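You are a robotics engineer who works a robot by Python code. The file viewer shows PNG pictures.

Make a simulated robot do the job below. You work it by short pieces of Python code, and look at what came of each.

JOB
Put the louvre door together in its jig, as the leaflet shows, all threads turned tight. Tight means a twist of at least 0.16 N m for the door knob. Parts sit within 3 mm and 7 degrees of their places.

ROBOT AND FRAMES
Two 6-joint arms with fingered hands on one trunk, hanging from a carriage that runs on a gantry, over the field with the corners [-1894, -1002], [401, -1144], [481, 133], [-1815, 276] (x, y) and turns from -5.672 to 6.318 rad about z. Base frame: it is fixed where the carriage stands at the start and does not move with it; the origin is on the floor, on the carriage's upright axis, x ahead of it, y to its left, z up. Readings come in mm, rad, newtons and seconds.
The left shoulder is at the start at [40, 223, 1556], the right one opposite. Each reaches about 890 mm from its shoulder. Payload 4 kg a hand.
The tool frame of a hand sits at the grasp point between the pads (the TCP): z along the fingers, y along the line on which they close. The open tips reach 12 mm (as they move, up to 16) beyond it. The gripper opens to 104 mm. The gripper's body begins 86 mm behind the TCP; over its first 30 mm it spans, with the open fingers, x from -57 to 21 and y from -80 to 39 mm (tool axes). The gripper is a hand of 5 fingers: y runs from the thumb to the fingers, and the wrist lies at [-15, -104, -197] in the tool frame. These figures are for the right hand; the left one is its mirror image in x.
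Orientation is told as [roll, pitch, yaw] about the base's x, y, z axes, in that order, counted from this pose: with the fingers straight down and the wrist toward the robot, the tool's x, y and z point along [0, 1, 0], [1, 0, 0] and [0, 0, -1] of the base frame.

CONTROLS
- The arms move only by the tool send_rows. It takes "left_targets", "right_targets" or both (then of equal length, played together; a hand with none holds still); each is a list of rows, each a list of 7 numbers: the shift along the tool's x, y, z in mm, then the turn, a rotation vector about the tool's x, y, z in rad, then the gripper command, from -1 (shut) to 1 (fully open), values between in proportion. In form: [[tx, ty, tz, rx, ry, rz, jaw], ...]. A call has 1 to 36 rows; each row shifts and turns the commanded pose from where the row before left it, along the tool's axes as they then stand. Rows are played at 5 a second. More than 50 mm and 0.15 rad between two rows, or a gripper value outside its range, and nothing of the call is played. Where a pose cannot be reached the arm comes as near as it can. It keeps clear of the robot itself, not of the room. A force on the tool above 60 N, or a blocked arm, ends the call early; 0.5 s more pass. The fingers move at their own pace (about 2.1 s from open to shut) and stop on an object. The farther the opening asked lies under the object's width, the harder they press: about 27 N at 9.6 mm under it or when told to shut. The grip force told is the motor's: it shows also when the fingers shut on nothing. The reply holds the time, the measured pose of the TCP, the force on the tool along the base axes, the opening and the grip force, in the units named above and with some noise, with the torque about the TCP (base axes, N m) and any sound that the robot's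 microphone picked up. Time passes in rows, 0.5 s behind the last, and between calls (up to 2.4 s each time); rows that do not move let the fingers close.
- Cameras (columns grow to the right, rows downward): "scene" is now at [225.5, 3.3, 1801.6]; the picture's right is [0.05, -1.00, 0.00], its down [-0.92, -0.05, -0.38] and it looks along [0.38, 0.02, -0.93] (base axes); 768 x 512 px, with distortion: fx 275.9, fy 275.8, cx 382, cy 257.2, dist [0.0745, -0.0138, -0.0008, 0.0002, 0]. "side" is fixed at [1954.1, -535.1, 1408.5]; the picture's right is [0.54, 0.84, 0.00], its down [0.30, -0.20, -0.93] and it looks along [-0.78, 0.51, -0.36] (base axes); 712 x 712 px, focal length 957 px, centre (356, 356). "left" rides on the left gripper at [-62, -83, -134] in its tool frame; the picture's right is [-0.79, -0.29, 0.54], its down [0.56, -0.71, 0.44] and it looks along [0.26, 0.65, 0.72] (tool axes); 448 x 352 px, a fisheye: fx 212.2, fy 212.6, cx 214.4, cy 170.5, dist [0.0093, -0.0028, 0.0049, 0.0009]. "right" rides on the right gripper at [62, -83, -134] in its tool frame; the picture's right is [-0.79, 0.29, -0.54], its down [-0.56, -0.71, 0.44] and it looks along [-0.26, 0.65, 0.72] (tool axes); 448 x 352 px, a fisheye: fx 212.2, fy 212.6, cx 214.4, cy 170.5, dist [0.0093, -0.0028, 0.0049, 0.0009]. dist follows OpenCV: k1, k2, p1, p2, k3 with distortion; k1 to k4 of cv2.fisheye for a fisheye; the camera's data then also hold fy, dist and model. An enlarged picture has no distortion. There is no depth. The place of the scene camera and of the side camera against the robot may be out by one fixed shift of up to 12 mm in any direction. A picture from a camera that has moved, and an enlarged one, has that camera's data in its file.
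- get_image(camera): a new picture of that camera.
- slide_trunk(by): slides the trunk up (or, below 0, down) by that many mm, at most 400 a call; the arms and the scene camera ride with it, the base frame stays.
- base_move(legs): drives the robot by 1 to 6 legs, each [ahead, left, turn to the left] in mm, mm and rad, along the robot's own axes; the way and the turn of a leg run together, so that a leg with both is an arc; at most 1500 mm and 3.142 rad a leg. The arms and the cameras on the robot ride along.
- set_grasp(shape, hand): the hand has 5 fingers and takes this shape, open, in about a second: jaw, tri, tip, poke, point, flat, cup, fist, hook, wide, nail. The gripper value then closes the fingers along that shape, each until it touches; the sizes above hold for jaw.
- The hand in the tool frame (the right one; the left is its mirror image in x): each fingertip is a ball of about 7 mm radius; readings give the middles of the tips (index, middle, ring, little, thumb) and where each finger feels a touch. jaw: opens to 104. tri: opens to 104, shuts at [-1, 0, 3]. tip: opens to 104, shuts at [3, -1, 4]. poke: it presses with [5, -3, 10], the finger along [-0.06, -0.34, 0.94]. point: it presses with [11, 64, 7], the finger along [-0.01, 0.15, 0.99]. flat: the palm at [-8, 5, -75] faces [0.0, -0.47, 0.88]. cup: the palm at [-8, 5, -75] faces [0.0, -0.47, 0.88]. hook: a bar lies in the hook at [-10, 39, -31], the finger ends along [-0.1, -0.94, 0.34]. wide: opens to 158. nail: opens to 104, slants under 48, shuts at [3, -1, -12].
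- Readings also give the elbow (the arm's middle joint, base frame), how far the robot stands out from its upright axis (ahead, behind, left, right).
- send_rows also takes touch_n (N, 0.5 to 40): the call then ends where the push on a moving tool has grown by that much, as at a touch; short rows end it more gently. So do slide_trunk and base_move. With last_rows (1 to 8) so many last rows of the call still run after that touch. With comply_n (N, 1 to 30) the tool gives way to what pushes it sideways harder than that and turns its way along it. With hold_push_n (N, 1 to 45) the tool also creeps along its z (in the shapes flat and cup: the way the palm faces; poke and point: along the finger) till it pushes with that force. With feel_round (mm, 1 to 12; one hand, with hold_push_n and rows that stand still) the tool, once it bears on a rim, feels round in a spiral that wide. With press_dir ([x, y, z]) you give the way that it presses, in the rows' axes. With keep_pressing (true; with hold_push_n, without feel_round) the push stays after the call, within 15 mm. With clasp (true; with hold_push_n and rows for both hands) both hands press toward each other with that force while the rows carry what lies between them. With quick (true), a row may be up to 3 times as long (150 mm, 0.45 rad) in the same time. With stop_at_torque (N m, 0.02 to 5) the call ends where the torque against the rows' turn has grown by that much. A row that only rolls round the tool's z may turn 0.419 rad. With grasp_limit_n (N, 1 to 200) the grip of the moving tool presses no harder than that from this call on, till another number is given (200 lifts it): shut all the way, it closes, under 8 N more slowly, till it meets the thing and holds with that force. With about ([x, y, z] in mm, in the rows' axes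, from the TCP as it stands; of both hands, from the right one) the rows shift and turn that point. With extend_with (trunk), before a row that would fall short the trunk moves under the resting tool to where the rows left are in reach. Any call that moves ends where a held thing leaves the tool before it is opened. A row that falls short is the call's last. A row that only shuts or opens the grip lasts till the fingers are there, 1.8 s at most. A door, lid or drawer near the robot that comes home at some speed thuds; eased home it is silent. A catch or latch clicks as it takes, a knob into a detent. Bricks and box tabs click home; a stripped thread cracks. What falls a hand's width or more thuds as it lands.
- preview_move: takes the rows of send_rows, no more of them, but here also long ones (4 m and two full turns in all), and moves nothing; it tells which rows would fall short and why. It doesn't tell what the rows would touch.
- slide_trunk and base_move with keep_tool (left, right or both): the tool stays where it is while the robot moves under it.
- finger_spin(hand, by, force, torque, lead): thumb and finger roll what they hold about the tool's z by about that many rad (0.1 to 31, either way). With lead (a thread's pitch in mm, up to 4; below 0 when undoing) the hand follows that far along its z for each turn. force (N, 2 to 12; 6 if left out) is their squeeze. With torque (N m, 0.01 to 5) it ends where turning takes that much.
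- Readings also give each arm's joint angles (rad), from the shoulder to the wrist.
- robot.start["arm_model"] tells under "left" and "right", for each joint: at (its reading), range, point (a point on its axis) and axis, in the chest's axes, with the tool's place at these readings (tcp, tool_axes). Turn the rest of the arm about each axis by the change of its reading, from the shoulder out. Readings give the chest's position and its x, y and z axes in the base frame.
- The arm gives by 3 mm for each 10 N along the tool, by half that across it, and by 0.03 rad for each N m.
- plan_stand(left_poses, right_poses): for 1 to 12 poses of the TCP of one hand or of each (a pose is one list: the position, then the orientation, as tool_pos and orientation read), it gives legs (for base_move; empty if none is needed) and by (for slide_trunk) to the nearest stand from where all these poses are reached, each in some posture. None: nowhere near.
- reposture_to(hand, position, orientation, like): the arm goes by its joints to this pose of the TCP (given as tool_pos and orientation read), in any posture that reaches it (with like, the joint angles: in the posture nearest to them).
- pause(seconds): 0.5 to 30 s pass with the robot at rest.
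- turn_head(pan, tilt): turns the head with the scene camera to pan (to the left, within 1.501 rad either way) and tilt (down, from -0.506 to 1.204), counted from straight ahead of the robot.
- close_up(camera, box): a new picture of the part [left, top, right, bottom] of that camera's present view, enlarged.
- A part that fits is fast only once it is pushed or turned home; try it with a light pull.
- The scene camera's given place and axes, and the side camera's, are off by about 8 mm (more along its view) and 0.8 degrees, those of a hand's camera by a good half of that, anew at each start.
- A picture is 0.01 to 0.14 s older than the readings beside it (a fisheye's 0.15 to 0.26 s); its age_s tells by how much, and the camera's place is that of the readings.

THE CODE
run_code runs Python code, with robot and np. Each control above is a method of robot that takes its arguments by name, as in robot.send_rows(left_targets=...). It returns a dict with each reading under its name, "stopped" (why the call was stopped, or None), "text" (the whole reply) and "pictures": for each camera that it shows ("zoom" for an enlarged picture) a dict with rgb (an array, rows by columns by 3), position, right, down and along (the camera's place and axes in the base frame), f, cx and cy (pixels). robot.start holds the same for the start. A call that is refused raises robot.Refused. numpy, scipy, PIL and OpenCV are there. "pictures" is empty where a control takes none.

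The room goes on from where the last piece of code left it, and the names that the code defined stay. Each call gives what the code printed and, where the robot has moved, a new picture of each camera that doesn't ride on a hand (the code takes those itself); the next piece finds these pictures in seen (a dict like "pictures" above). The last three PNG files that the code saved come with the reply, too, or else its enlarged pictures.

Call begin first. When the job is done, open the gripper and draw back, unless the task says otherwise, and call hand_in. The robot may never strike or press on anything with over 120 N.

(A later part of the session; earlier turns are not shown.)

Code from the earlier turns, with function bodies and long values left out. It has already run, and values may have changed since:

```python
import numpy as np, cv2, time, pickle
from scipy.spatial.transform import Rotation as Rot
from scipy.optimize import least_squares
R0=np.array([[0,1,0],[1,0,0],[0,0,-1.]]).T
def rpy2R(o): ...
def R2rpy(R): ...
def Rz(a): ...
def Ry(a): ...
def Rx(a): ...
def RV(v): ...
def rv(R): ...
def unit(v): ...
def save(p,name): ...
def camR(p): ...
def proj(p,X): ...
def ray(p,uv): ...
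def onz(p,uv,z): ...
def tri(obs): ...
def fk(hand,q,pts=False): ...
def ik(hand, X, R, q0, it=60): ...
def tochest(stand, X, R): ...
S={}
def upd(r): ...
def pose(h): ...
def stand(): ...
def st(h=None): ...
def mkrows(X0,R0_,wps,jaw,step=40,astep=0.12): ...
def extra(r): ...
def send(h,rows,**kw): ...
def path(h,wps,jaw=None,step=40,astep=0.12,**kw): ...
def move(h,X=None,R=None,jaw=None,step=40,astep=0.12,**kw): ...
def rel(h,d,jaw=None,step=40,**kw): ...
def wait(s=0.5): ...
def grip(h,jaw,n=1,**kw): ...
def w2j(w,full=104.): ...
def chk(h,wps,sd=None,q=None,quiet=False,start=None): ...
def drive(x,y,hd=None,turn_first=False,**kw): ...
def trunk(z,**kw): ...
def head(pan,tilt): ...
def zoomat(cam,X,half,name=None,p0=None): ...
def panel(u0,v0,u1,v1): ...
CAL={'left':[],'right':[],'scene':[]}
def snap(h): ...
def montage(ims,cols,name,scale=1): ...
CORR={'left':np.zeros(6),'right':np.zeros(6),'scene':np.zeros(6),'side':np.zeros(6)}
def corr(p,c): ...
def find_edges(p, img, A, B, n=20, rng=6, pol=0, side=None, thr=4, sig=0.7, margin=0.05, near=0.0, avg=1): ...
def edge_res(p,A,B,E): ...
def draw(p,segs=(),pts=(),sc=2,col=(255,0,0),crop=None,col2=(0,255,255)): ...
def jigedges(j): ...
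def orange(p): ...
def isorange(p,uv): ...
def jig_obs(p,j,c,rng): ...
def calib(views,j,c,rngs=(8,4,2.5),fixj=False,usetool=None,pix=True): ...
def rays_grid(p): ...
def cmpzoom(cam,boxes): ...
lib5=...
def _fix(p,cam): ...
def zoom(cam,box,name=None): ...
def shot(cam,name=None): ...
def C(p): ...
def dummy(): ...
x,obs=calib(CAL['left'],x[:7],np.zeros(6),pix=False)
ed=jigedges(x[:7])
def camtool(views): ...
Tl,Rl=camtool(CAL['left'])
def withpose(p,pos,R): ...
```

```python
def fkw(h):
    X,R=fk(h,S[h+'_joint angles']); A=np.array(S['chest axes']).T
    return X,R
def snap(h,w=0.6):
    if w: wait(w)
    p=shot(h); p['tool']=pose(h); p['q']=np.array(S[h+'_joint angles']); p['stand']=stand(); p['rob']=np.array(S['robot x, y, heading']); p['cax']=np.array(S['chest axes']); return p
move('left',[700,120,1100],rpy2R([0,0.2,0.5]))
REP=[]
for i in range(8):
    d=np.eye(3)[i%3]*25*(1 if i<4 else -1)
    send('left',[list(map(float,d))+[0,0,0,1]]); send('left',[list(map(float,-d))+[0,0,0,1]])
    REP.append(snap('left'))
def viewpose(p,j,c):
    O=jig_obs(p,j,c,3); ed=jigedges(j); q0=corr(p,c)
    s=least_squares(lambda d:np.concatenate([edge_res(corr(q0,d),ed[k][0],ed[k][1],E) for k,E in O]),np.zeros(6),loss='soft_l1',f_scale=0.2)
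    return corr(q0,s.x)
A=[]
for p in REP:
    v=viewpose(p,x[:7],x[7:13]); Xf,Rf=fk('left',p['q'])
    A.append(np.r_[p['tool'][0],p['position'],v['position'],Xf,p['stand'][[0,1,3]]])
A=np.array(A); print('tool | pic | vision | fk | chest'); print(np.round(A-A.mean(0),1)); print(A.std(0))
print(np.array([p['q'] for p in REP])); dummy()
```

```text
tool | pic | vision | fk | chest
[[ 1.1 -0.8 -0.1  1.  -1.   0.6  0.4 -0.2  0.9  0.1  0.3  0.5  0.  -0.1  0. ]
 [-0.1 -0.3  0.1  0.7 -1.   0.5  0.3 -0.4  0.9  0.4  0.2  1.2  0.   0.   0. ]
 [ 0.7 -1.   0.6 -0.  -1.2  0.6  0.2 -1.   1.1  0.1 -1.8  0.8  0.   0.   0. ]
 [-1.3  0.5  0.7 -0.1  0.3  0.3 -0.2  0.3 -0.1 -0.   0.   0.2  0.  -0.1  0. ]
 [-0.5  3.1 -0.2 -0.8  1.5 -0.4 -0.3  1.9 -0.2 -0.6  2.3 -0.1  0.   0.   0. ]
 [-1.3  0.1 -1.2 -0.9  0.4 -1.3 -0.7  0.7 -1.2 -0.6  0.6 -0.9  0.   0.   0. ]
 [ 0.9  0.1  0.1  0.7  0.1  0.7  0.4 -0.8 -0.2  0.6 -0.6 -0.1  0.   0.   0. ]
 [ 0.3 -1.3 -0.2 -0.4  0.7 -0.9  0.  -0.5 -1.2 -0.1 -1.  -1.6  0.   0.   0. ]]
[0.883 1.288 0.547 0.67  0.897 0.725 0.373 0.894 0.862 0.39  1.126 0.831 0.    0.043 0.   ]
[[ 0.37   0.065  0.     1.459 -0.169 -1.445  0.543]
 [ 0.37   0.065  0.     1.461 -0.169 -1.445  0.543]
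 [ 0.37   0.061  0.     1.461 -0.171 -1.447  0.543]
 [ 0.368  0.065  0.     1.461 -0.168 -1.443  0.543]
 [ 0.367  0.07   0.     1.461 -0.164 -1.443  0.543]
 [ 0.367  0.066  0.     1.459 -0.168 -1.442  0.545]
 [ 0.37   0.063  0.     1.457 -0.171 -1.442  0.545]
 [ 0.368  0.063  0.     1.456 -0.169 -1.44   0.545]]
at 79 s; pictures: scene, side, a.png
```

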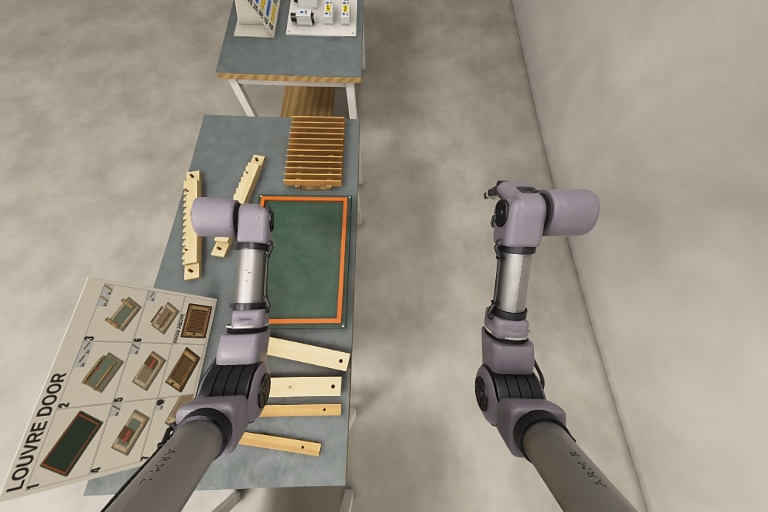

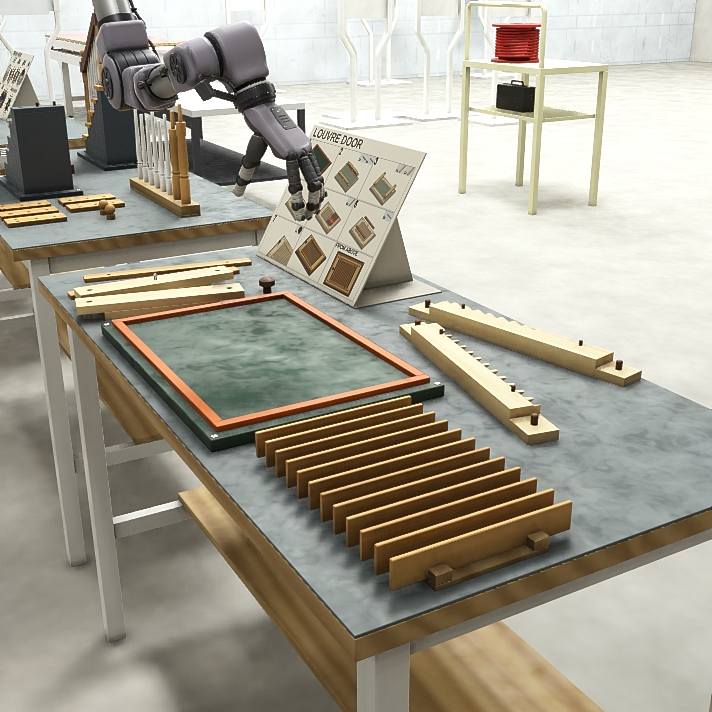

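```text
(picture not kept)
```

```python
poses=[([520,170,1050],[0,0,0.3]),([470,150,1150],[0,0,0.5]),([560,200,1250],[0,0,0.4]),([700,200,1280],[0,0,0.3]),([800,200,1200],[0,0.2,0.2]),([780,200,1100],[0,0.5,0.0]),
([720,220,1020],[0,0.7,0.0]),([720,240,1000],[0,0.3,0.6]),([760,250,1000],[0.4,0.2,0]),([760,230,1100],[0,0,-0.6]),([620,150,1200],[0,0,-0.5]),([560,130,1130],[0,-0.3,0.2]),([600,130,1130],[0,0,1.2])]
wps=[(X,rpy2R(o)) for X,o in poses]
ok,out=chk('left',wps,quiet=True); print(ok,[(round(o[1]),round(o[2],2),round(o[0][1],2)) for o in out])
if ok:
    for X,R in wps:
        r=move('left',X,R)
        if r['stopped'] or 'reach' in r['text']: print(extra(r))
        CAL['left'].append(snap('left'))
    CAL['left']+=REP[::3]
def park(h,z=-355,x=560,y=270):
    s=stand(); Rc=Rz(s[2]); X=Rc@[x,y if h=='left' else -y,z]+[s[0],s[1],s[3]]
    return move(h,X,Rc@R0)
if ok: park('left')
st('left'); dummy()
```

```text
False [(0, np.float64(0.48), np.float64(0.25)), (0, np.float64(0.15), np.float64(0.13)), (0, np.float64(0.13), np.float64(0.63)), (0, np.float64(0.27), np.float64(0.37)), (0, np.float64(0.36), np.float64(0.25)), (19, np.float64(0.05), np.float64(0.21)), (45, np.float64(0.05), np.float64(0.23)), (34, np.float64(0.0), np.float64(0.47)), (205, np.float64(0.0), np.float64(0.39)), (503, np.float64(0.0), np.float64(0.56)), (381, np.float64(0.0), np.float64(0.87)), (95, np.float64(0.0), np.float64(0.74)), (216, np.float64(0.0), np.float64(0.34))]
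left pos [697.9, 119.9, 1100.5] ori [-0.002, 0.199, 0.498] F [-0.4, -0.6, 0.1] T [-0.01, -0.02, 0.01] w 104.0 g 0.1 q [ 0.37  0.06  0.    1.46 -0.17 -1.44  0.55]
at 79 s; pictures: a.png
```

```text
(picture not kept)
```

```python
poses[4]=([780,200,1200],[0,0.2,0.2]);poses[5]=([700,200,1100],[0,0.5,0.0]);poses[6]=([620,200,1020],[0,0.7,0.0]);poses[7]=([660,200,1000],[0,0.3,0.6]);poses[8]=([700,220,1000],[0.4,0.2,0]);poses[9]=([720,200,1100],[0,0,-0.6])
wps=[(X,rpy2R(o)) for X,o in poses]
def brief(out): return [(round(float(o[1])),round(float(o[2]),2),round(float(o[0][1]),2)) for o in out]
ok,out=chk('left',wps,quiet=True); print(ok,brief(out))
if ok:
    for X,R in wps:
        r=move('left',X,R)
        if r['stopped'] or 'reach' in r['text']: print(extra(r))
        CAL['left'].append(snap('left'))
    CAL['left']+=REP[::3]
    park('left')
st('left'); dummy()
```

```text
True [(0, 0.48, 0.25), (0, 0.15, 0.13), (0, 0.13, 0.63), (0, 0.27, 0.37), (0, 0.37, 0.27), (0, 0.44, 0.27), (0, 0.42, 0.26), (0, 0.47, 0.23), (0, 0.55, 0.15), (0, 0.59, 0.46), (0, 0.44, 0.62), (0, 0.32, 0.1), (0, 0.28, -0.12)]
left pos [699.2, 61.2, 1205.6] ori [0.002, -0.001, -0.066] F [0.4, 0.2, -0.1] T [0.03, 0.03, 0.03] w 104.0 g 0.0 q [ 0.35  0.    0.    1.84  0.   -1.55 -0.  ]
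at 109 s; pictures: scene, side, a.png
```

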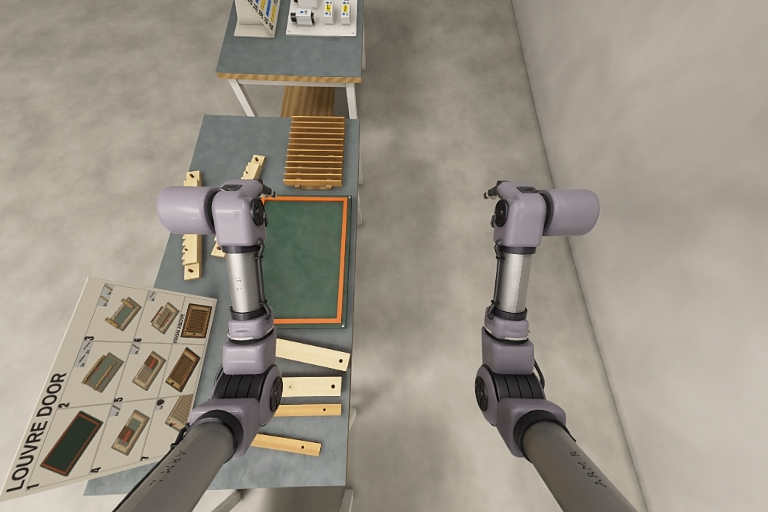

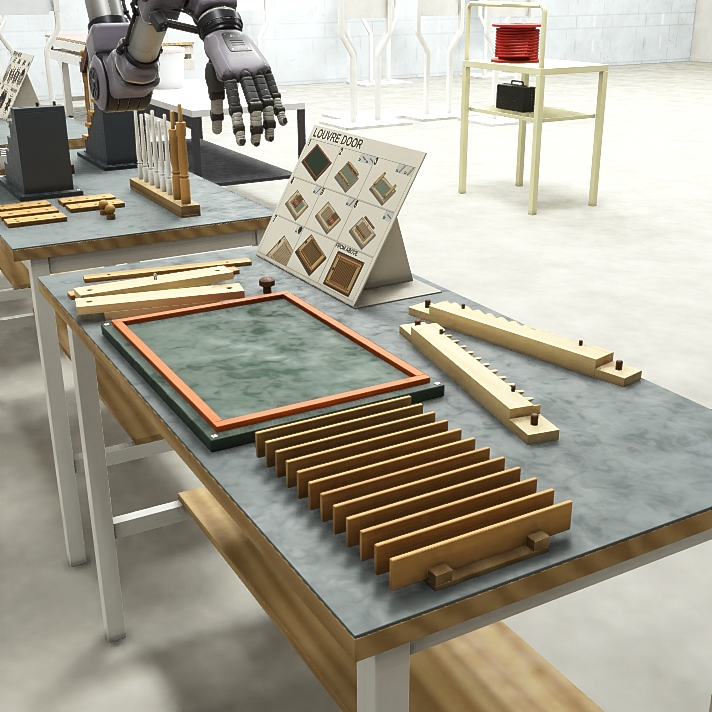

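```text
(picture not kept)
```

```python
sL=np.array([121.1,-172.1,-0.064,1560])
trunk(1580); drive(130,140,0.25)
sR=stand()
P1=[([680,100,1060],[0,0,0]),([700,150,1000],[0,0,0]),([640,170,1000],[0,0,0.6]),([620,170,1050],[0,0,1.1]),([700,120,1120],[0,0.2,0.5]),
([720,140,1000],[0,0,-0.5]),([680,100,1010],[0,0,-1.1]),([640,100,1080],[0.35,0,-0.6]),([620,120,1000],[0.35,0,0]),([680,170,1010],[-0.35,0,0]),
([560,120,1000],[0,0.5,0]),([600,130,1000],[0,0.75,0]),([760,120,1050],[0,-0.4,0]),([760,160,1150],[0,0,0.2])]+poses
M=np.diag([1,-1,1.])
wps=[]
for X,o in P1:
    Xc,Rc=tochest(sL,X,rpy2R(o)); Xc=M@Xc; Rc=M@Rc@np.diag([-1,1,1.])
    wps.append((Rz(sR[2])@Xc+[sR[0],sR[1],sL[3]+10],Rz(sR[2])@Rc))
ok,out=chk('right',wps,quiet=True); print(ok,brief(out)); print([np.round(w[0]).tolist() for w in wps])
if ok:
    for X,R in wps:
        r=move('right',X,R)
        if r['stopped'] or 'reach' in r['text']: print(extra(r))
        CAL['right'].append(snap('right'))
    park('right')
    montage(CAL['right'][::3],5,'a.png',0.6)
st()
```

```text
trunk >  [ 120.2   -172.7     -0.064 1580.2  ] 
  drive >  [ 131.3    147.8      0.246 1580.4  ] 
True [(0, 0.42, 0.08), (0, 0.53, 0.17), (0, 0.5, 0.1), (0, 0.42, 0.02), (0, 0.43, 0.06), (0, 0.48, 0.25), (0, 0.66, 0.26), (0, 0.49, 0.09), (0, 0.36, -0.04), (0, 0.42, 0.38), (0, 0.53, 0.12), (0, 0.43, 0.12), (0, 0.48, 0.11), (0, 0.53, 0.18), (0, 0.56, 0.24), (0, 0.18, 0.13), (0, 0.15, 0.61), (0, 0.29, 0.36), (0, 0.39, 0.26), (0, 0.47, 0.27), (0, 0.46, 0.25), (0, 0.51, 0.22), (0, 0.55, 0.15), (0, 0.59, 0.45), (0, 0.46, 0.6), (0, 0.35, 0.1), (0, 0.28, -0.11)]
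[[730.0, -19.0, 1070.0], [759.0, -64.0, 1010.0], [704.0, -95.0, 1010.0], [684.0, -98.0, 1060.0], [754.0, -35.0, 1130.0], [777.0, -51.0, 1010.0], [730.0, -19.0, 1020.0], [691.0, -26.0, 1090.0], [675.0, -49.0, 1010.0], [743.0, -87.0, 1020.0], [616.0, -60.0, 1010.0], [657.0, -63.0, 1010.0], [813.0, -24.0, 1060.0], [820.0, -63.0, 1160.0], [586.0, -116.0, 1060.0], [533.0, -106.0, 1160.0], [630.0, -139.0, 1260.0], [768.0, -113.0, 1290.0], [847.0, -99.0, 1210.0], [768.0, -113.0, 1110.0], [689.0, -128.0, 1030.0], [729.0, -121.0, 1010.0], [772.0, -133.0, 1010.0], [788.0, -110.0, 1110.0], [680.0, -79.0, 1210.0], [618.0, -70.0, 1140.0], [657.0, -63.0, 1140.0]]
left pos [610.0, 545.9, 1225.3] ori [0.002, 0.001, 0.246] F [-0.4, -0.6, 0.5] T [0.01, 0.03, 0.01] w 104.0 g 0.0 q [ 0.35  0.    0.    1.84  0.   -1.54  0.  ]
right pos [738.4, 23.8, 1224.6] ori [0.0, 0.006, 0.245] F [0.2, 0.1, 0.0] T [-0.02, -0.02, 0.02] w 103.8 g 0.0 q [ 0.35 -0.02  0.    1.84 -0.02 -1.55 -0.01]
at 173 s; pictures: scene, side, a.png
```

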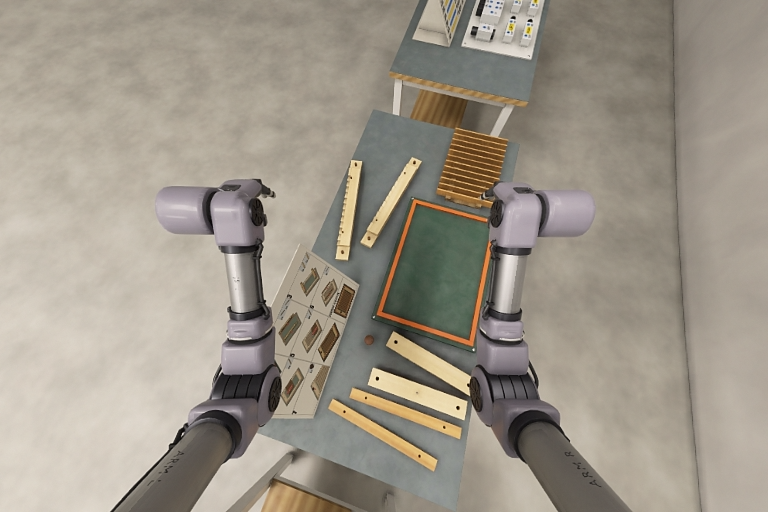

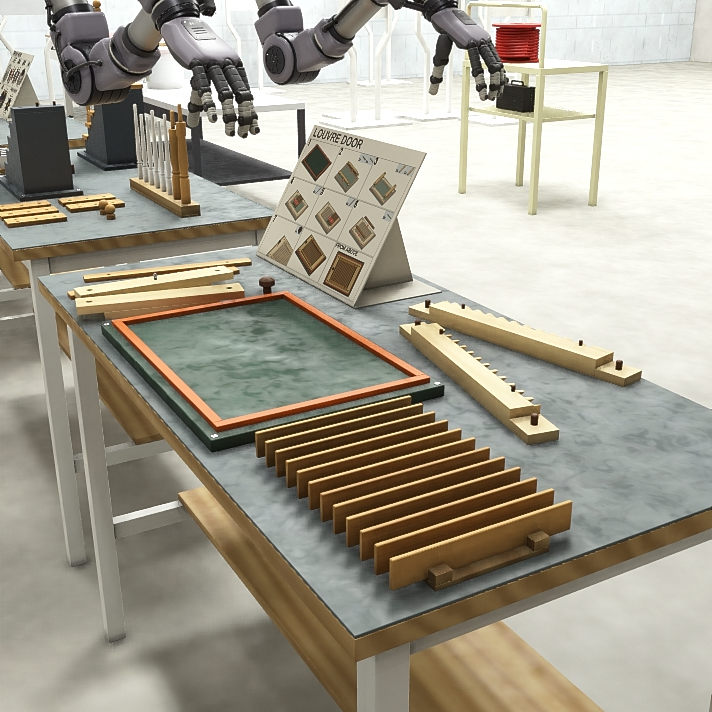

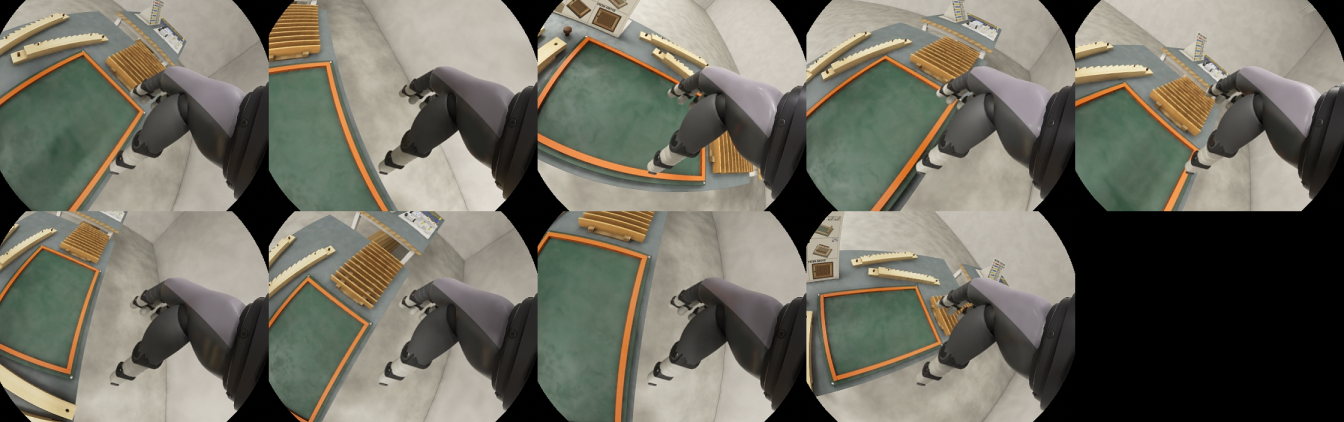

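```python
CT={h:camtool(CAL[h]) for h in('left','right')}; print(CT)
def fused(p,w=0.3):
    h=p['cam']; X,R=p['tool']; Rt=R@CT[h][1]; Rp=corr(p,np.zeros(6)); Rp=camR(Rp)
    return withpose(p,p['position']*(1-w)+w*(X+R@CT[h][0]),Rp@RV(0.5*rv(Rp.T@Rt)))
from scipy.sparse import lil_matrix
def bundle(views,j,cl,cr,rngs=(7,3)):
    n=len(views); x=np.r_[j,cl,cr,0,np.zeros(6*n)]; G=20
    def cam(x,i): 
        p=views[i]; return (x[7:13] if p['cam']=='left' else x[13:19])+x[G+6*i:G+6*i+6]
    for rng in rngs:
        obs=[jig_obs(views[i],x[:7],cam(x,i),rng) for i in range(n)]
        sizes=[sum(len(E) for k,E in O)+6 for O in obs]
        def res(x):
            ed=jigedges(x[:7]); R=[]
            for i,O in enumerate(obs):
                q=corr(views[i],cam(x,i))
                for k,E in O:
                    r=(edge_res(q,ed[k][0],ed[k][1],E)+x[19])/0.35
                    R.append(np.sign(r)*np.sqrt(2*(np.sqrt(1+r*r)-1)))
                R.append(x[G+6*i:G+6*i+6]/[.45,.45,.45,.9,.9,.9])
            return np.concatenate(R)
        Sp=lil_matrix((sum(sizes),len(x)),dtype=int); a=0
        for i,s_ in enumerate(sizes): Sp[a:a+s_,:G]=1; Sp[a:a+s_,G+6*i:G+6*i+6]=1; a+=s_
        from scipy.optimize._numdiff import approx_derivative, group_columns
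        grp=group_columns(Sp)
        for it in range(6):
            r=res(x); J=approx_derivative(res,x,method='2-point',abs_step=1e-5,sparsity=(Sp,grp)).toarray()
            Hh=J.T@J+1e-6*np.eye(len(x)); x=x-np.linalg.solve(Hh,J.T@r)
    sd=np.sqrt(np.diag(np.linalg.inv(Hh)))
    print('jig',np.round(x[:7],4),sd[:7]);print('L',x[7:13],sd[7:13]);print('R',x[13:19],sd[13:19],'bias',x[19]); print('nuis',x[G:].reshape(-1,6).std(0),'rms',np.sqrt(np.mean(res(x)**2)))
    return x
V=[fused(p) for p in CAL['left']+CAL['right']]
xb=bundle(V,np.array([727.3,73.5,-0.063,887.5,441,293,14]),np.array([3.4,-1.8,1.1,-4.2,2.8,-8.4]),np.zeros(6),rngs=(7,4,2.5))
dummy()
```

```text
{'left': (array([ -60.807,  -83.533, -133.854]), array([[-0.789,  0.558,  0.257],
       [-0.289, -0.706,  0.647],
       [ 0.543,  0.436,  0.718]])), 'right': (array([  61.772,  -82.929, -133.46 ]), array([[-0.789, -0.558, -0.257],
       [ 0.289, -0.706,  0.647],
       [-0.543,  0.436,  0.718]]))}
jig [727.521  73.652  -0.061 885.391 442.513 293.761  14.367] [0.163 0.17  0.001 0.305 0.328 0.286 0.24 ]
L [ 3.425 -1.58   2.387 -5.951  4.048 -9.062] [0.251 0.21  0.268 0.473 0.415 0.507]
R [-2.399  1.852 -5.559 -4.144  2.091 10.246] [0.262 0.247 0.28  0.531 0.428 0.536] bias -0.13726373043021425
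nuis [0.411 0.298 0.422 0.649 0.723 0.705] rms 0.33846608896776786
at 173 s; pictures: a.png
```

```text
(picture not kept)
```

```python
JIG=xb[:7].copy(); CORR['left']=xb[7:13].copy(); CORR['right']=xb[13:19].copy()
RJ=Rz(JIG[2]); OJ=np.array([JIG[0],JIG[1],0.])
def J2W(P): return np.array(P,float)@RJ.T+OJ
def W2J(P): return (np.array(P,float)-OJ)@RJ
def box_around(p0,P,pad=8,aspect=None):
    uv=proj(p0,np.array(P,float).reshape(-1,3)); lo=uv.min(0)-pad; hi=uv.max(0)+pad; return [lo[0],lo[1],hi[0],hi[1]]
sd=shot('side')
ZS=[zoomat('side',J2W([a*225,b*150,885]),59,p0=sd) for a,b in((1,1),(1,-1),(-1,1),(-1,-1),(0,1),(0,-1),(1,0),(-1,0))]
def top_obs(p,j,c,rng,thr=6):
    q=corr(p,c); img=p['rgb'][...,0].astype(float); O=[]
    for k,(A,B,n) in enumerate(jigedges(j)):
        if (q['position']-A)@n>-5: continue
        E=find_edges(q,img,A,B,n=80,rng=rng,pol=-1,side=n,thr=thr,margin=0.02,sig=1.0,avg=2)
        if len(E):
            E=E[isorange(p,E[:,1:3]-3*E[:,3:5])&~isorange(p,E[:,1:3]+3*E[:,3:5])]
            if len(E)>2: O.append((k,E))
    return O
def register(pics,c0,rngs,prior=(8,8,12,12,12,12),j=None,freeb=False):
    c=np.r_[c0,0]; j=JIG if j is None else j
    for rng in rngs:
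        obs=[top_obs(p,j,c[:6],rng*p['f']/pics[0]['f']) for p in pics]
        def res(c):
            jj=j.copy()
            if freeb: jj[6]-=c[6]; jj[4:6]+=2*c[6]
            ed=jigedges(jj)
            return np.concatenate([edge_res(corr(p,c[:6]),ed[k][0],ed[k][1],E) for p,O in zip(pics,obs) for k,E in O]+[(c[:6]-c0)/prior,c[6:]])
        s=least_squares(res,c,loss='soft_l1',f_scale=0.5); c=s.x
    r=res(c)[:-7]; print('reg',np.round(c,2),'n',len(r),'mad %.2f'%np.median(np.abs(r)))
    return c[:6]
c=register([sd],np.zeros(6),(12,6,3))
c=register(ZS,c,(15,6,4),freeb=True); CORR['side']=c
segs=[e[:2] for e in jigedges(JIG)]
montage([draw(C(z),segs,sc=1) for z in ZS[:2]],2,'a.png')
```

```text
reg [ -2.04   5.76 -13.59  -2.93  -1.97   3.81   0.  ] n 258 mad 0.06
reg [  0.62   6.74 -11.21  -2.15  -4.16   4.8   -0.02] n 493 mad 0.04
at 173 s; pictures: a.png
```

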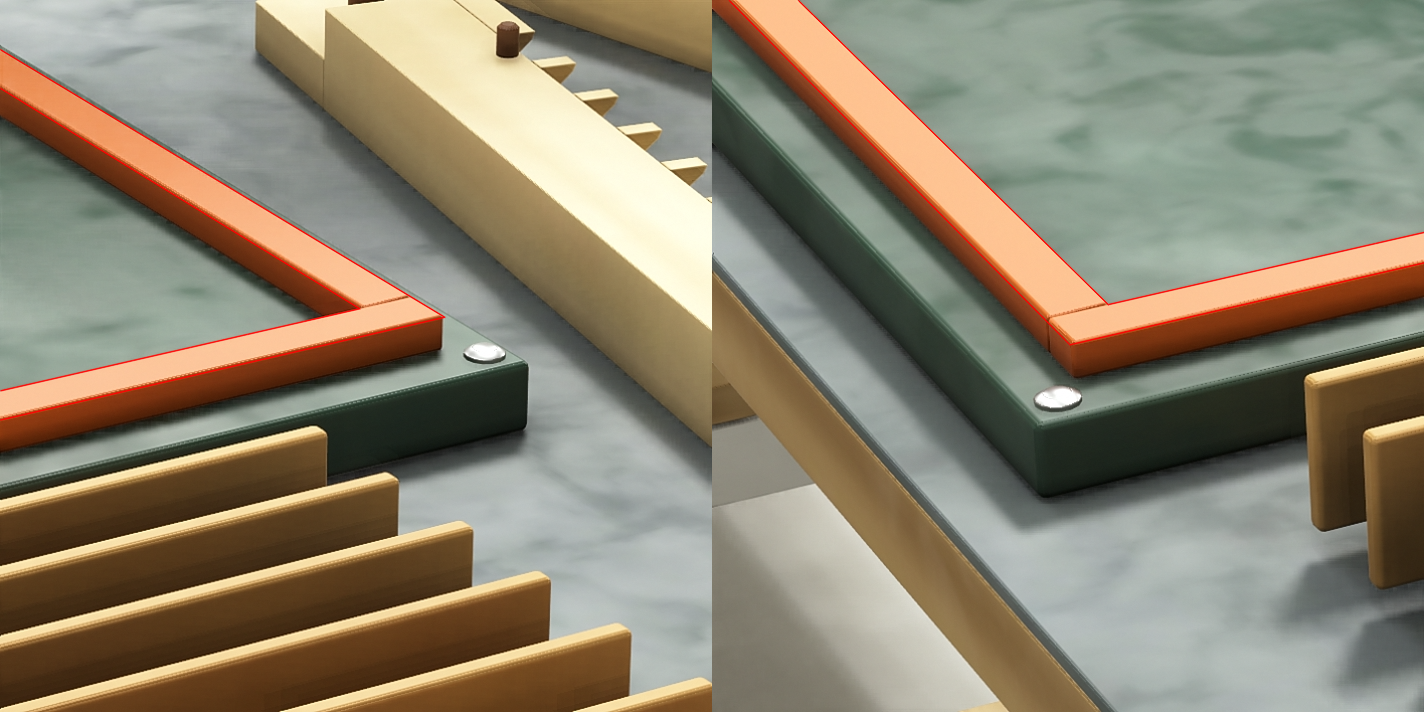

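```python
lib6=r'''
ZF=877.4; ZT=859.6
FIELD=np.array([[-1894,-1002],[401,-1144],[481,133],[-1815,276.]])
def infield(x,y,m=12):
    for i in range(4):
        a=FIELD[i]; e=unit(FIELD[(i+1)%4]-a)
        if e[0]*(y-a[1])-e[1]*(x-a[0])<m: return False
    return True
# leaflet as a cloud
_l=[]
for s_ in np.linspace(0,1,12):
    b=np.array([195,365,860.])*(1-s_)+np.array([592,340,860.])*s_; t=np.array([200,512,1135.])*(1-s_)+np.array([598,487,1135.])*s_; k=b+[8,200,0]
    for u_ in np.linspace(0,1,9): _l+=[b+(t-b)*u_,k+(t-[0,40,70]-k)*u_]
LEAF=np.array(_l)
def armspheres(h,q,sd):
    X,R,P,A=fk(h,q,True); out=[]
    for a,b,r in ((P[1],P[3],70),(P[3],P[5],60)):
        for t in np.linspace(0,1,6): out.append(np.r_[a+(b-a)*t,r])
    out.append(np.r_[P[3],80])
    sg=-1 if h=='left' else 1
    for t in (50,100,130): out.append(np.r_[P[5]+sg*A[5]*t,55])
    w=X+R@[15 if h=='left' else -15,-104,-197]
    for t in np.linspace(0,1,5): out.append(np.r_[w+(X+R@[0,0,-50]-w)*t,60])
    out=np.array(out); out[:,:3]=out[:,:3]@Rz(sd[2]).T+[sd[0],sd[1],sd[3]]; return out
def leafdist(h,q,sd):
    s=armspheres(h,q,sd); return float((np.linalg.norm(s[:,None,:3]-LEAF[None],axis=2)-s[:,3:]).min())
def lowest(h,q,sd):
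    s=armspheres(h,q,sd)[:16]; return float((s[:,2]-s[:,3]).min())
QPARK=np.array([0.35,0,0,1.84,0,-1.54,0])
QSEED=np.array([0.3,0.2,0,1.3,0,-1.0,0])
def evalstand(h,poses,sd,q0=None):
    q=QSEED.copy() if q0 is None else np.array(q0); sc=9; Q=[]
    for X,R in poses:
        q,e,m=ik(h,*tochest(sd,X,R),q,it=40)
        if e>0.5: return -1-e/1000,Q
        sc=min(sc,m,q[1]+0.25,q[3]-0.25,-q[5]-0.2,(leafdist(h,q,sd))/150,(lowest(h,q,sd)-930)/150); Q.append(q)
    o='left' if h=='right' else 'right'
    sc=min(sc,leafdist(o,QPARK,sd)/100)
    return sc,Q
def findstand(h,poses,n=150,x0=None,zr=(1400,1620),hr=(-1.8,1.8),seed=0):
    rng=np.random.default_rng(seed); best=(-9,None,None); c=np.mean([p[0] for p in poses],0)
    for i in range(n):
        if x0 is not None and i==0: sd=np.array(x0,float)
        elif best[0]>-1.05 and (i>n//3 or x0 is not None): sd=best[1]+rng.normal(size=4)*[50,50,0.15,30]*rng.choice([0.3,1])
        else:
            hd=rng.uniform(*hr); sd=np.r_[c[:2]-(Rz(hd)@[rng.uniform(350,650),rng.uniform(220,480)*(1 if h=='left' else -1),0])[:2],hd,rng.uniform(*zr)]
        sd[3]=np.clip(sd[3],*zr); sd[2]=np.clip(sd[2],*hr)
        k=0
        while not infield(sd[0],sd[1]) and k<200: 
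            e=Rz(-0.062).T@[sd[0]-481,sd[1]-133,0]; sd[:2]-=(Rz(-0.062)@[max(e[0]+13,0),max(e[1]+13,0),0])[:2]; k+=100
        if not infield(sd[0],sd[1]): continue
        sc,Q=evalstand(h,poses,sd)
        if sc>best[0]: best=(sc,sd,Q)
    print('stand',np.round(best[1],2),'score %.2f'%best[0]); 
    for q in best[2]: print('   ',np.round(q,2))
    return best[1]
def ortho(pics,O,ex,ey,xr,yr,res=0.25,grid=10,name=None,lab=True):
    # orthographic picture of the plane O+a*ex+b*ey ; a to the right, b up
    a=np.arange(xr[0],xr[1],res); b=np.arange(yr[1],yr[0],-res); A,B=np.meshgrid(a,b)
    P=np.array(O,float)+A[...,None]*np.array(ex,float)+B[...,None]*np.array(ey,float)
    out=np.zeros(A.shape+(3,),np.uint8)
    for p in pics:
        uv=proj(p,P).astype(np.float32); H,W=p['rgb'].shape[:2]
        m=(uv[...,0]>0)&(uv[...,1]>0)&(uv[...,0]<W-1)&(uv[...,1]<H-1)&(((P-p['position'])@p['along'])>1)
        w=cv2.remap(p['rgb'],uv[...,0],uv[...,1],cv2.INTER_CUBIC); out[m]=w[m]
    if grid:
        ov=out.copy()
        for g in np.arange(np.ceil(xr[0]/grid)*grid,xr[1],grid):
            u=int(round((g-xr[0])/res)); cv2.line(ov,(u,0),(u,out.shape[0]),(0,120,255),1)
        for g in np.arange(np.ceil(yr[0]/grid)*grid,yr[1],grid):
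            v=int(round((yr[1]-g)/res)); cv2.line(ov,(0,v),(out.shape[1],v),(0,120,255),1)
        out=cv2.addWeighted(out,0.7,ov,0.3,0)
        st_=grid*int(np.ceil(36*res/grid))
        for g in np.arange(np.ceil(xr[0]/st_)*st_,xr[1],st_): cv2.putText(out,'%g'%g,(int((g-xr[0])/res)+1,11),0,0.36,(255,0,255),1,cv2.LINE_AA)
        for g in np.arange(np.ceil(yr[0]/grid)*grid,yr[1],grid): cv2.putText(out,'%g'%g,(1,int((yr[1]-g)/res)-1),0,0.36,(255,0,255),1,cv2.LINE_AA)
    if name: save(out,name)
    return out
'''
open('lib6.py','w').write(lib6); exec(lib6)
sc=shot('scene'); 
zj=[zoomat('scene',J2W([a,b,885]),110,p0=sc) for a,b in((120,0),(-120,0))]
c=register([sc],np.zeros(6),(6,3,2)); c=register(zj,c,(8,4)); CORR['scene']=c
zz=zoomat('scene',[900,400,880],95,p0=sc)
ortho([C(zz)],[0,0,ZT+14],[1,0,0],[0,1,0],(620,1200),(200,560),res=0.5,grid=20,name='a.png');
```

```text
reg [ 2.47 -4.92 12.02 -6.44  5.5  -6.09  0.  ] n 297 mad 0.03
reg [ 0.37 -6.19 12.34 -7.95  7.58 -6.94  0.  ] n 387 mad 0.03
at 173 s; pictures: a.png
```

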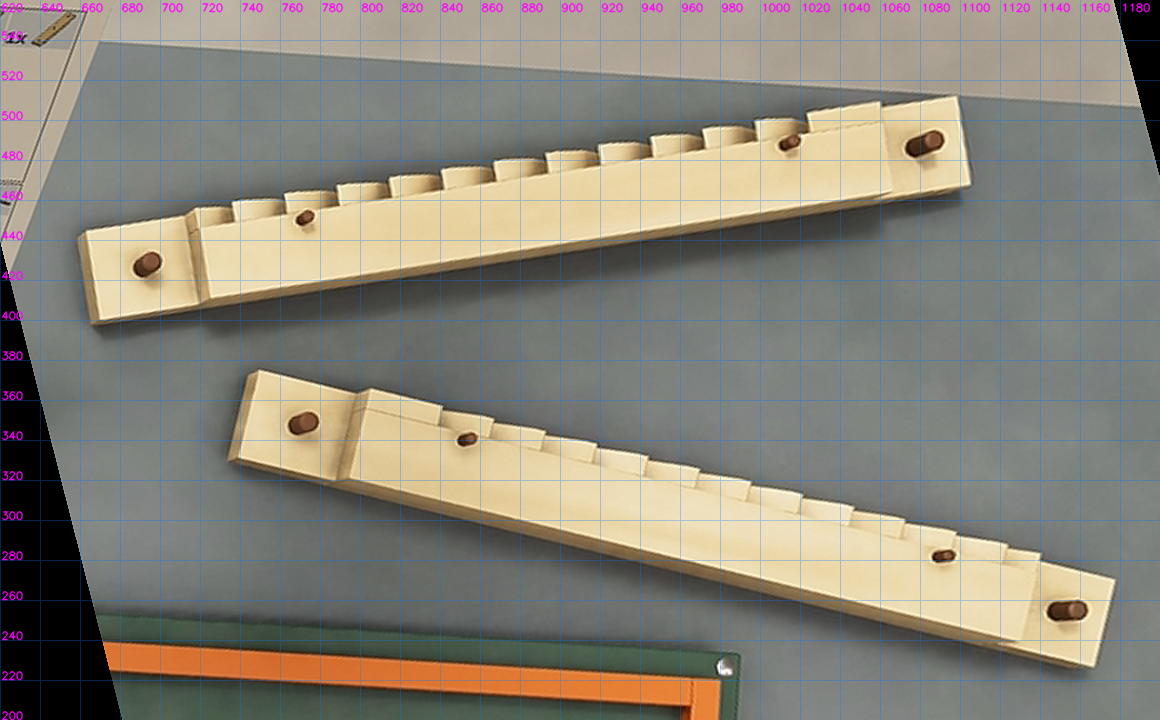

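```python
lib7=r'''
def hitbox(o,D,lo,hi):
    with np.errstate(divide='ignore',invalid='ignore'):
        t1=(lo-o)/D; t2=(hi-o)/D
    tn=np.minimum(t1,t2).max(-1); tf=np.maximum(t1,t2).min(-1)
    return np.where((tn<tf)&(tf>0),tn,np.inf)
EDG=[(a,(a+1)%3,(a+2)%3,s1,s2) for a in range(3) for s1 in(0,1) for s2 in(0,1)]
def boxedge(b,e):
    a,i,k,s1,s2=e; A=np.array(b[0],float); B=A.copy(); B[a]=b[1][a]
    A[i]=B[i]=b[s1][i]; A[k]=B[k]=b[s2][k]; return A,B
def chan(p,mode):
    a=p['rgb'].astype(float)
    if mode=='wood': return a[...,0]-a[...,2]*0.75
    if mode=='lum': return a.mean(-1)
    if mode=='G': return a[...,1]
    if mode=='R': return a[...,0]
def sil_obs(p,boxes,X,R,rng_mm,mode='wood',thr=4,pol=-1,step=5,mask=None,inner=False,occl=()):
    # boxes: (lo,hi,use)
    o=R.T@(p['position']-X); img=chan(p,mode); lum=chan(p,'lum') if inner else None; O=[]
    for bi,b in enumerate(boxes):
        if not b[2]: continue
        for e in EDG:
            a,i,k,s1,s2=e; A,B=boxedge(b,e)
            f1=(o[i]-A[i])*(2*s1-1); f2=(o[k]-A[k])*(2*s2-1)
            if f1<=0 and f2<=0: continue
            sil=f1*f2<0
            if not sil and not inner: continue
            dist=np.linalg.norm((A+B)/2-o)
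            if min(abs(f1),abs(f2))<0.06*dist and not sil: continue
            n=np.zeros(3); n[i]=2*s1-1; n[k]=2*s2-1
            side=unit(np.cross(B-A,(A+B)/2-o)); side*=np.sign(side@n+1e-9)
            L=np.linalg.norm(B-A); Aw,Bw=X+R@A,X+R@B
            uv=proj(p,np.array([(Aw+Bw)/2,(Aw+Bw)/2+R@side])); k_=np.linalg.norm(uv[1]-uv[0])
            if not np.isfinite(k_): continue
            k_=min(k_,p['f']/60)
            E=find_edges(p,img if sil else lum,Aw,Bw,n=max(3,int(L/step)),rng=max(2,rng_mm*k_),pol=pol if sil else 0,side=R@side,thr=thr,margin=min(0.3,2.5/L),sig=0.9,near=0.7)
            if not len(E): continue
            P=A+E[:,:1]*(B-A); keep=np.ones(len(E),bool)
            if sil:
                for b2 in boxes: keep&=~np.isfinite(hitbox(o,P+side*1.5-o,np.array(b2[0]),np.array(b2[1])))
            else:
                for b2 in boxes: keep&=hitbox(o,P+unit(n)*0.3-o,np.array(b2[0]),np.array(b2[1]))>0.9999
                for b2 in boxes:
                    for dd in (np.eye(3)[i]*(2*s1-1),np.eye(3)[k]*(2*s2-1)):
                        Q=P+dd*0.5-0.5*(n-dd); keep&=~((Q>b2[0])&(Q<b2[1])).all(1)
            for (X2,R2,bs) in occl:
                o2=R2.T@(p['position']-X2); P2=((X+(P+side*0.5)@R.T)-X2)@R2
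                for b2 in bs: keep&=hitbox(o2,P2-o2,np.array(b2[0]),np.array(b2[1]))>0.999
            if mask is not None: keep&=mask(p,E)
            if keep.sum()>=2: O.append((bi,e,E[keep],k_))
    return O
def fitmodel(pics,model,x0,prior,rngs=(3,1.5,0.8),quiet=False,wts=None,**kw):
    # model(x)->(boxes,X,R)
    x0=np.array(x0,float); x=x0.copy(); prior=np.array(prior,float)
    for rg in rngs:
        bx,X,R=model(x); obs=[sil_obs(p,bx,X,R,rg,**kw) for p in pics]
        def res(x,split=False):
            bx,X,R=model(x); out=[]
            for ip,(p,O) in enumerate(zip(pics,obs)):
                rr=[]
                for bi,e,E,k_ in O:
                    A,B=boxedge(bx[bi],e); rr.append(edge_res(p,X+R@A,X+R@B,E)/k_)
                out.append(np.concatenate(rr+[[]]))
            if split: return out
            r=np.concatenate(out)/(0.15+rg*0.15); 
            return np.r_[np.sign(r)*np.sqrt(np.log1p(r*r)),(x-x0)/prior]
        s=least_squares(res,x,x_scale=np.minimum(prior,np.where(prior<0.3,0.005,1))); x=s.x
    rr=res(x,True)
    fitmodel.sd=np.sqrt(np.diag(np.linalg.inv(s.jac.T@s.jac))); fitmodel.n=sum(int((np.abs(r)<0.5).sum()) for r in rr)
    if not quiet: print('fit',np.round(x,4).tolist(),'n/mad',[(len(r),round(float(np.median(np.abs(r))),2)) for r in rr if len(r)],'sd',np.round(fitmodel.sd,3).tolist())
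    return x,obs
def showfit(p,model,x,O=None,sc=1):
    bx,X,R=model(x); segs=[(X+R@boxedge(b,e)[0],X+R@boxedge(b,e)[1]) for b in bx if b[2] for e in EDG] if O is None else [(X+R@boxedge(bx[bi],e)[0],X+R@boxedge(bx[bi],e)[1]) for bi,e,E,k in O]
    return draw(p,segs,[] if not O else np.concatenate([E[:,1:3] for _,_,E,_ in O]),sc=sc)
def stile_boxes(L=440,W=45,H=28,lap=45,hl=14,tw=10):
    return [((-L/2+lap,-W/2,0),(L/2-lap,W/2-tw,H),1),((-L/2,-W/2,0),(-L/2+lap,W/2,hl),1),((L/2-lap,-W/2,0),(L/2,W/2,hl),1),((-L/2+lap,W/2-tw,0),(L/2-lap,W/2,H),0)]
'''
open('lib7.py','w').write(lib7); exec(lib7)
def smodel(x): return stile_boxes(*x[4:9]),np.array([x[0],x[1],x[2]]),Rz(x[3])
ST={}
PST={}
for nm,x0 in (('A',[957.5,300.6,ZT,-0.2405]),('B',[884,455.8,ZT,0.154])):
    ends=[np.array(x0[:3])+Rz(x0[3])@[a,0,14] for a in(-150,150)]
    pics=[C(zoomat('side',e,59,p0=C(sd))) for e in ends]+[C(zoomat('scene',e,64,p0=C(sc))) for e in ends]
    x,obs=fitmodel(pics,smodel,x0+[440,45,28,45,14],[5,5,3,.02,3,3,3,3,3],inner=True); ST[nm]=x; PST[nm]=pics
    if nm=='A': montage([showfit(pics[i],smodel,x,obs[i]) for i in(1,3)],2,'a.png')
```

```text
fit [958.5455, 301.0908, 859.0369, -0.2396, 440.881, 45.0395, 28.5186, 43.5962, 14.1253] n/mad [(127, 0.08), (112, 0.06), (154, 0.03), (129, 0.03)] sd [0.054, 0.04, 0.046, 0.0, 0.109, 0.076, 0.055, 0.134, 0.07]
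fit [884.3086, 456.486, 859.0386, 0.1542, 440.8381, 45.1031, 28.5342, 44.0065, 14.1293] n/mad [(93, 0.09), (90, 0.07), (142, 0.04), (122, 0.03)] sd [0.049, 0.04, 0.038, 0.0, 0.101, 0.077, 0.056, 0.131, 0.065]
at 173 s; pictures: a.png
```

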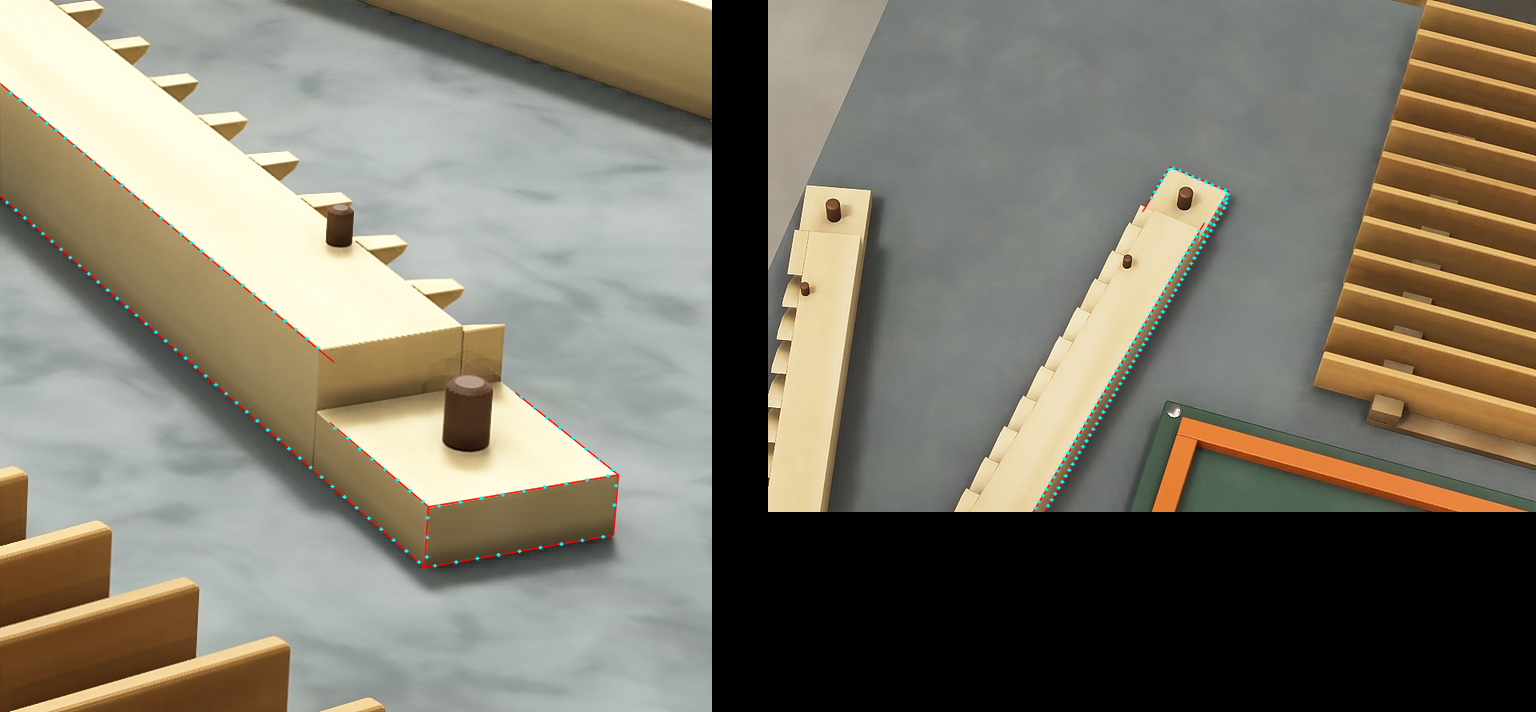

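```python
ZT=859.05
zr=[C(zoomat('scene',X,70,p0=C(sc))) for X in ([260,130,880],[370,160,880],[370,20,880])]
ortho(zr,[0,0,ZT+28.3],[0,-1,0],[1,0,0],(-320,100),(150,490),res=0.4,grid=20,name='a.png');
```

```text
at 173 s; pictures: a.png
```

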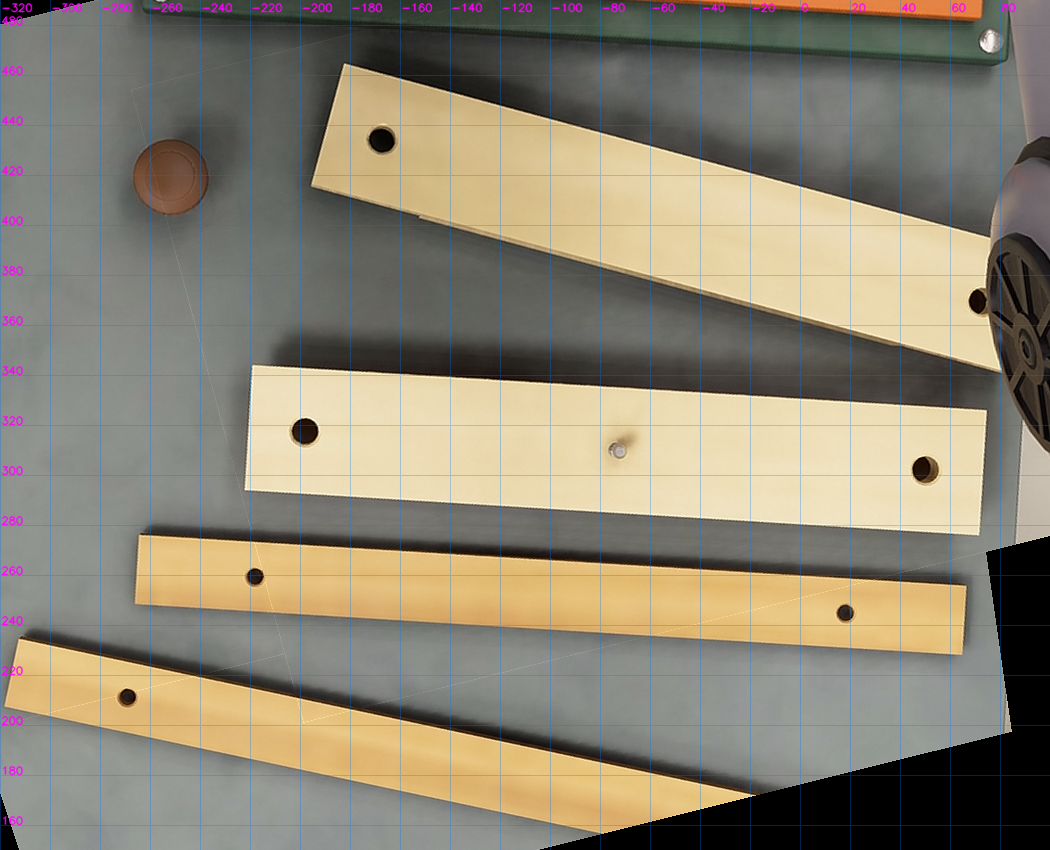

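```python
ims=[]
for a,b in((-1,1),(1,1),(-1,-1),(1,-1)):
    z=C(zoomat('scene',J2W([a*221,b*147,885]),64,p0=C(sc)))
    ims.append(ortho([z],J2W([0,0,JIG[3]]),RJ[:,0],RJ[:,1],(a*225-25,a*225+25),(b*150-20,b*150+20),res=0.1,grid=5))
montage(ims,2,'a.png')
```

```text
at 173 s; pictures: a.png
```

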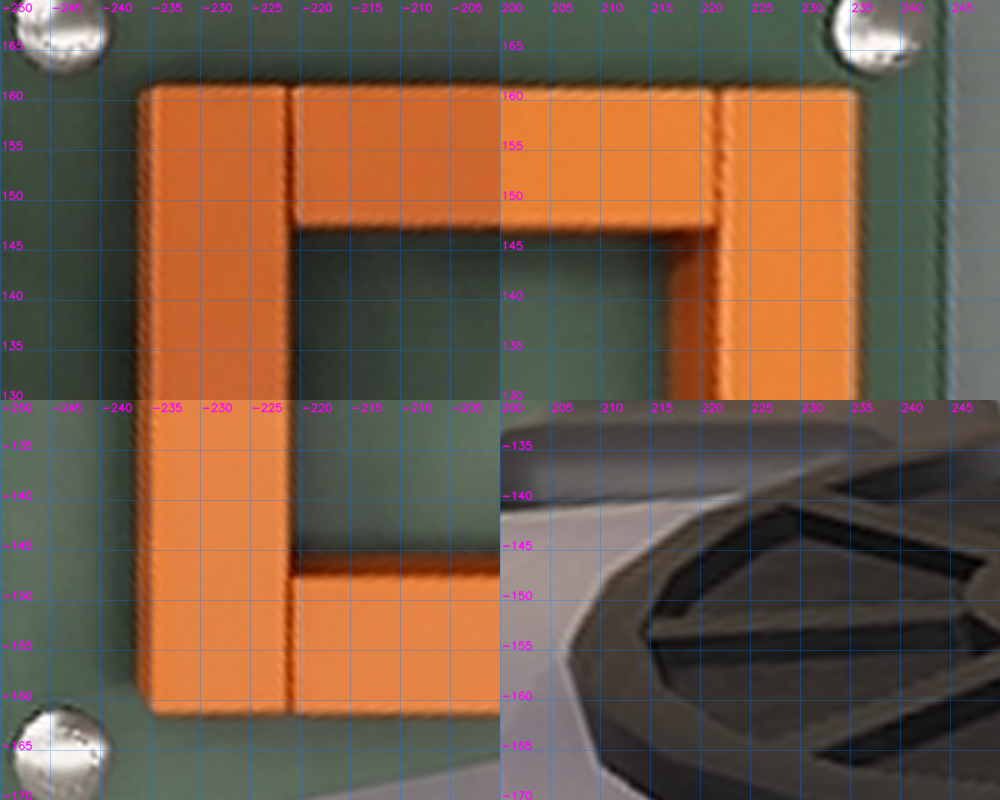

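```python
def rail_boxes(L=294,W=50,H=28.3,lap=45.5,hl=14.1):
    return [((-L/2,-W/2,hl),(L/2,W/2,H),1),((-L/2+lap,-W/2,0),(L/2-lap,W/2,hl),1)]
def rmodel(x): return rail_boxes(*x[4:9]),np.array(x[:3]),Rz(x[3])
def tmodel(x): return [((-x[4]/2,-x[5]/2,0),(x[4]/2,x[5]/2,x[6]),1)],np.array(x[:3]),Rz(x[3])
zs_=[C(zoomat('side',X,59,p0=C(sd))) for X in ([350,170,880],[330,0,880])]
RL={}
for nm,x0 in (('K',[310,73.5,ZT,np.pi/2-0.0615]),('P',[402,48,ZT,np.pi/2-0.263])):
    x,obs=fitmodel(zs_+zr,rmodel,x0+[294,50,28.3,45.5,14.1],[3,3,0.3,.02,3,3,1,1,1],inner=True); RL[nm]=x
    if nm=='K': montage([showfit(zs_[i],rmodel,x,obs[i]) for i in(0,1)],2,'a.png')
zt=[C(zoomat('scene',X,70,p0=C(sc))) for X in ([220,220,870],[220,40,870])]
ortho(zt,[0,0,ZT+10],[0,-1,0],[1,0,0],(-340,100),(120,300),res=0.4,grid=20,name='b.png');
```

```text
fit [310.0359, 74.3665, 859.3368, 1.5094, 293.3527, 49.9971, 28.2808, 45.7493, 14.3364] n/mad [(49, 0.03), (88, 0.06), (211, 0.1), (190, 0.09), (224, 0.1)] sd [0.015, 0.059, 0.274, 0.0, 0.117, 0.028, 0.275, 0.816, 0.29]
fit [402.4292, 47.611, 859.2522, 1.307, 293.0804, 50.1678, 28.5319, 45.7711, 14.1385] n/mad [(83, 0.04), (101, 0.03), (128, 0.12), (208, 0.07), (226, 0.07)] sd [0.019, 0.044, 0.097, 0.0, 0.09, 0.031, 0.1, 0.125, 0.122]
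at 173 s; pictures: a.png, b.png
```

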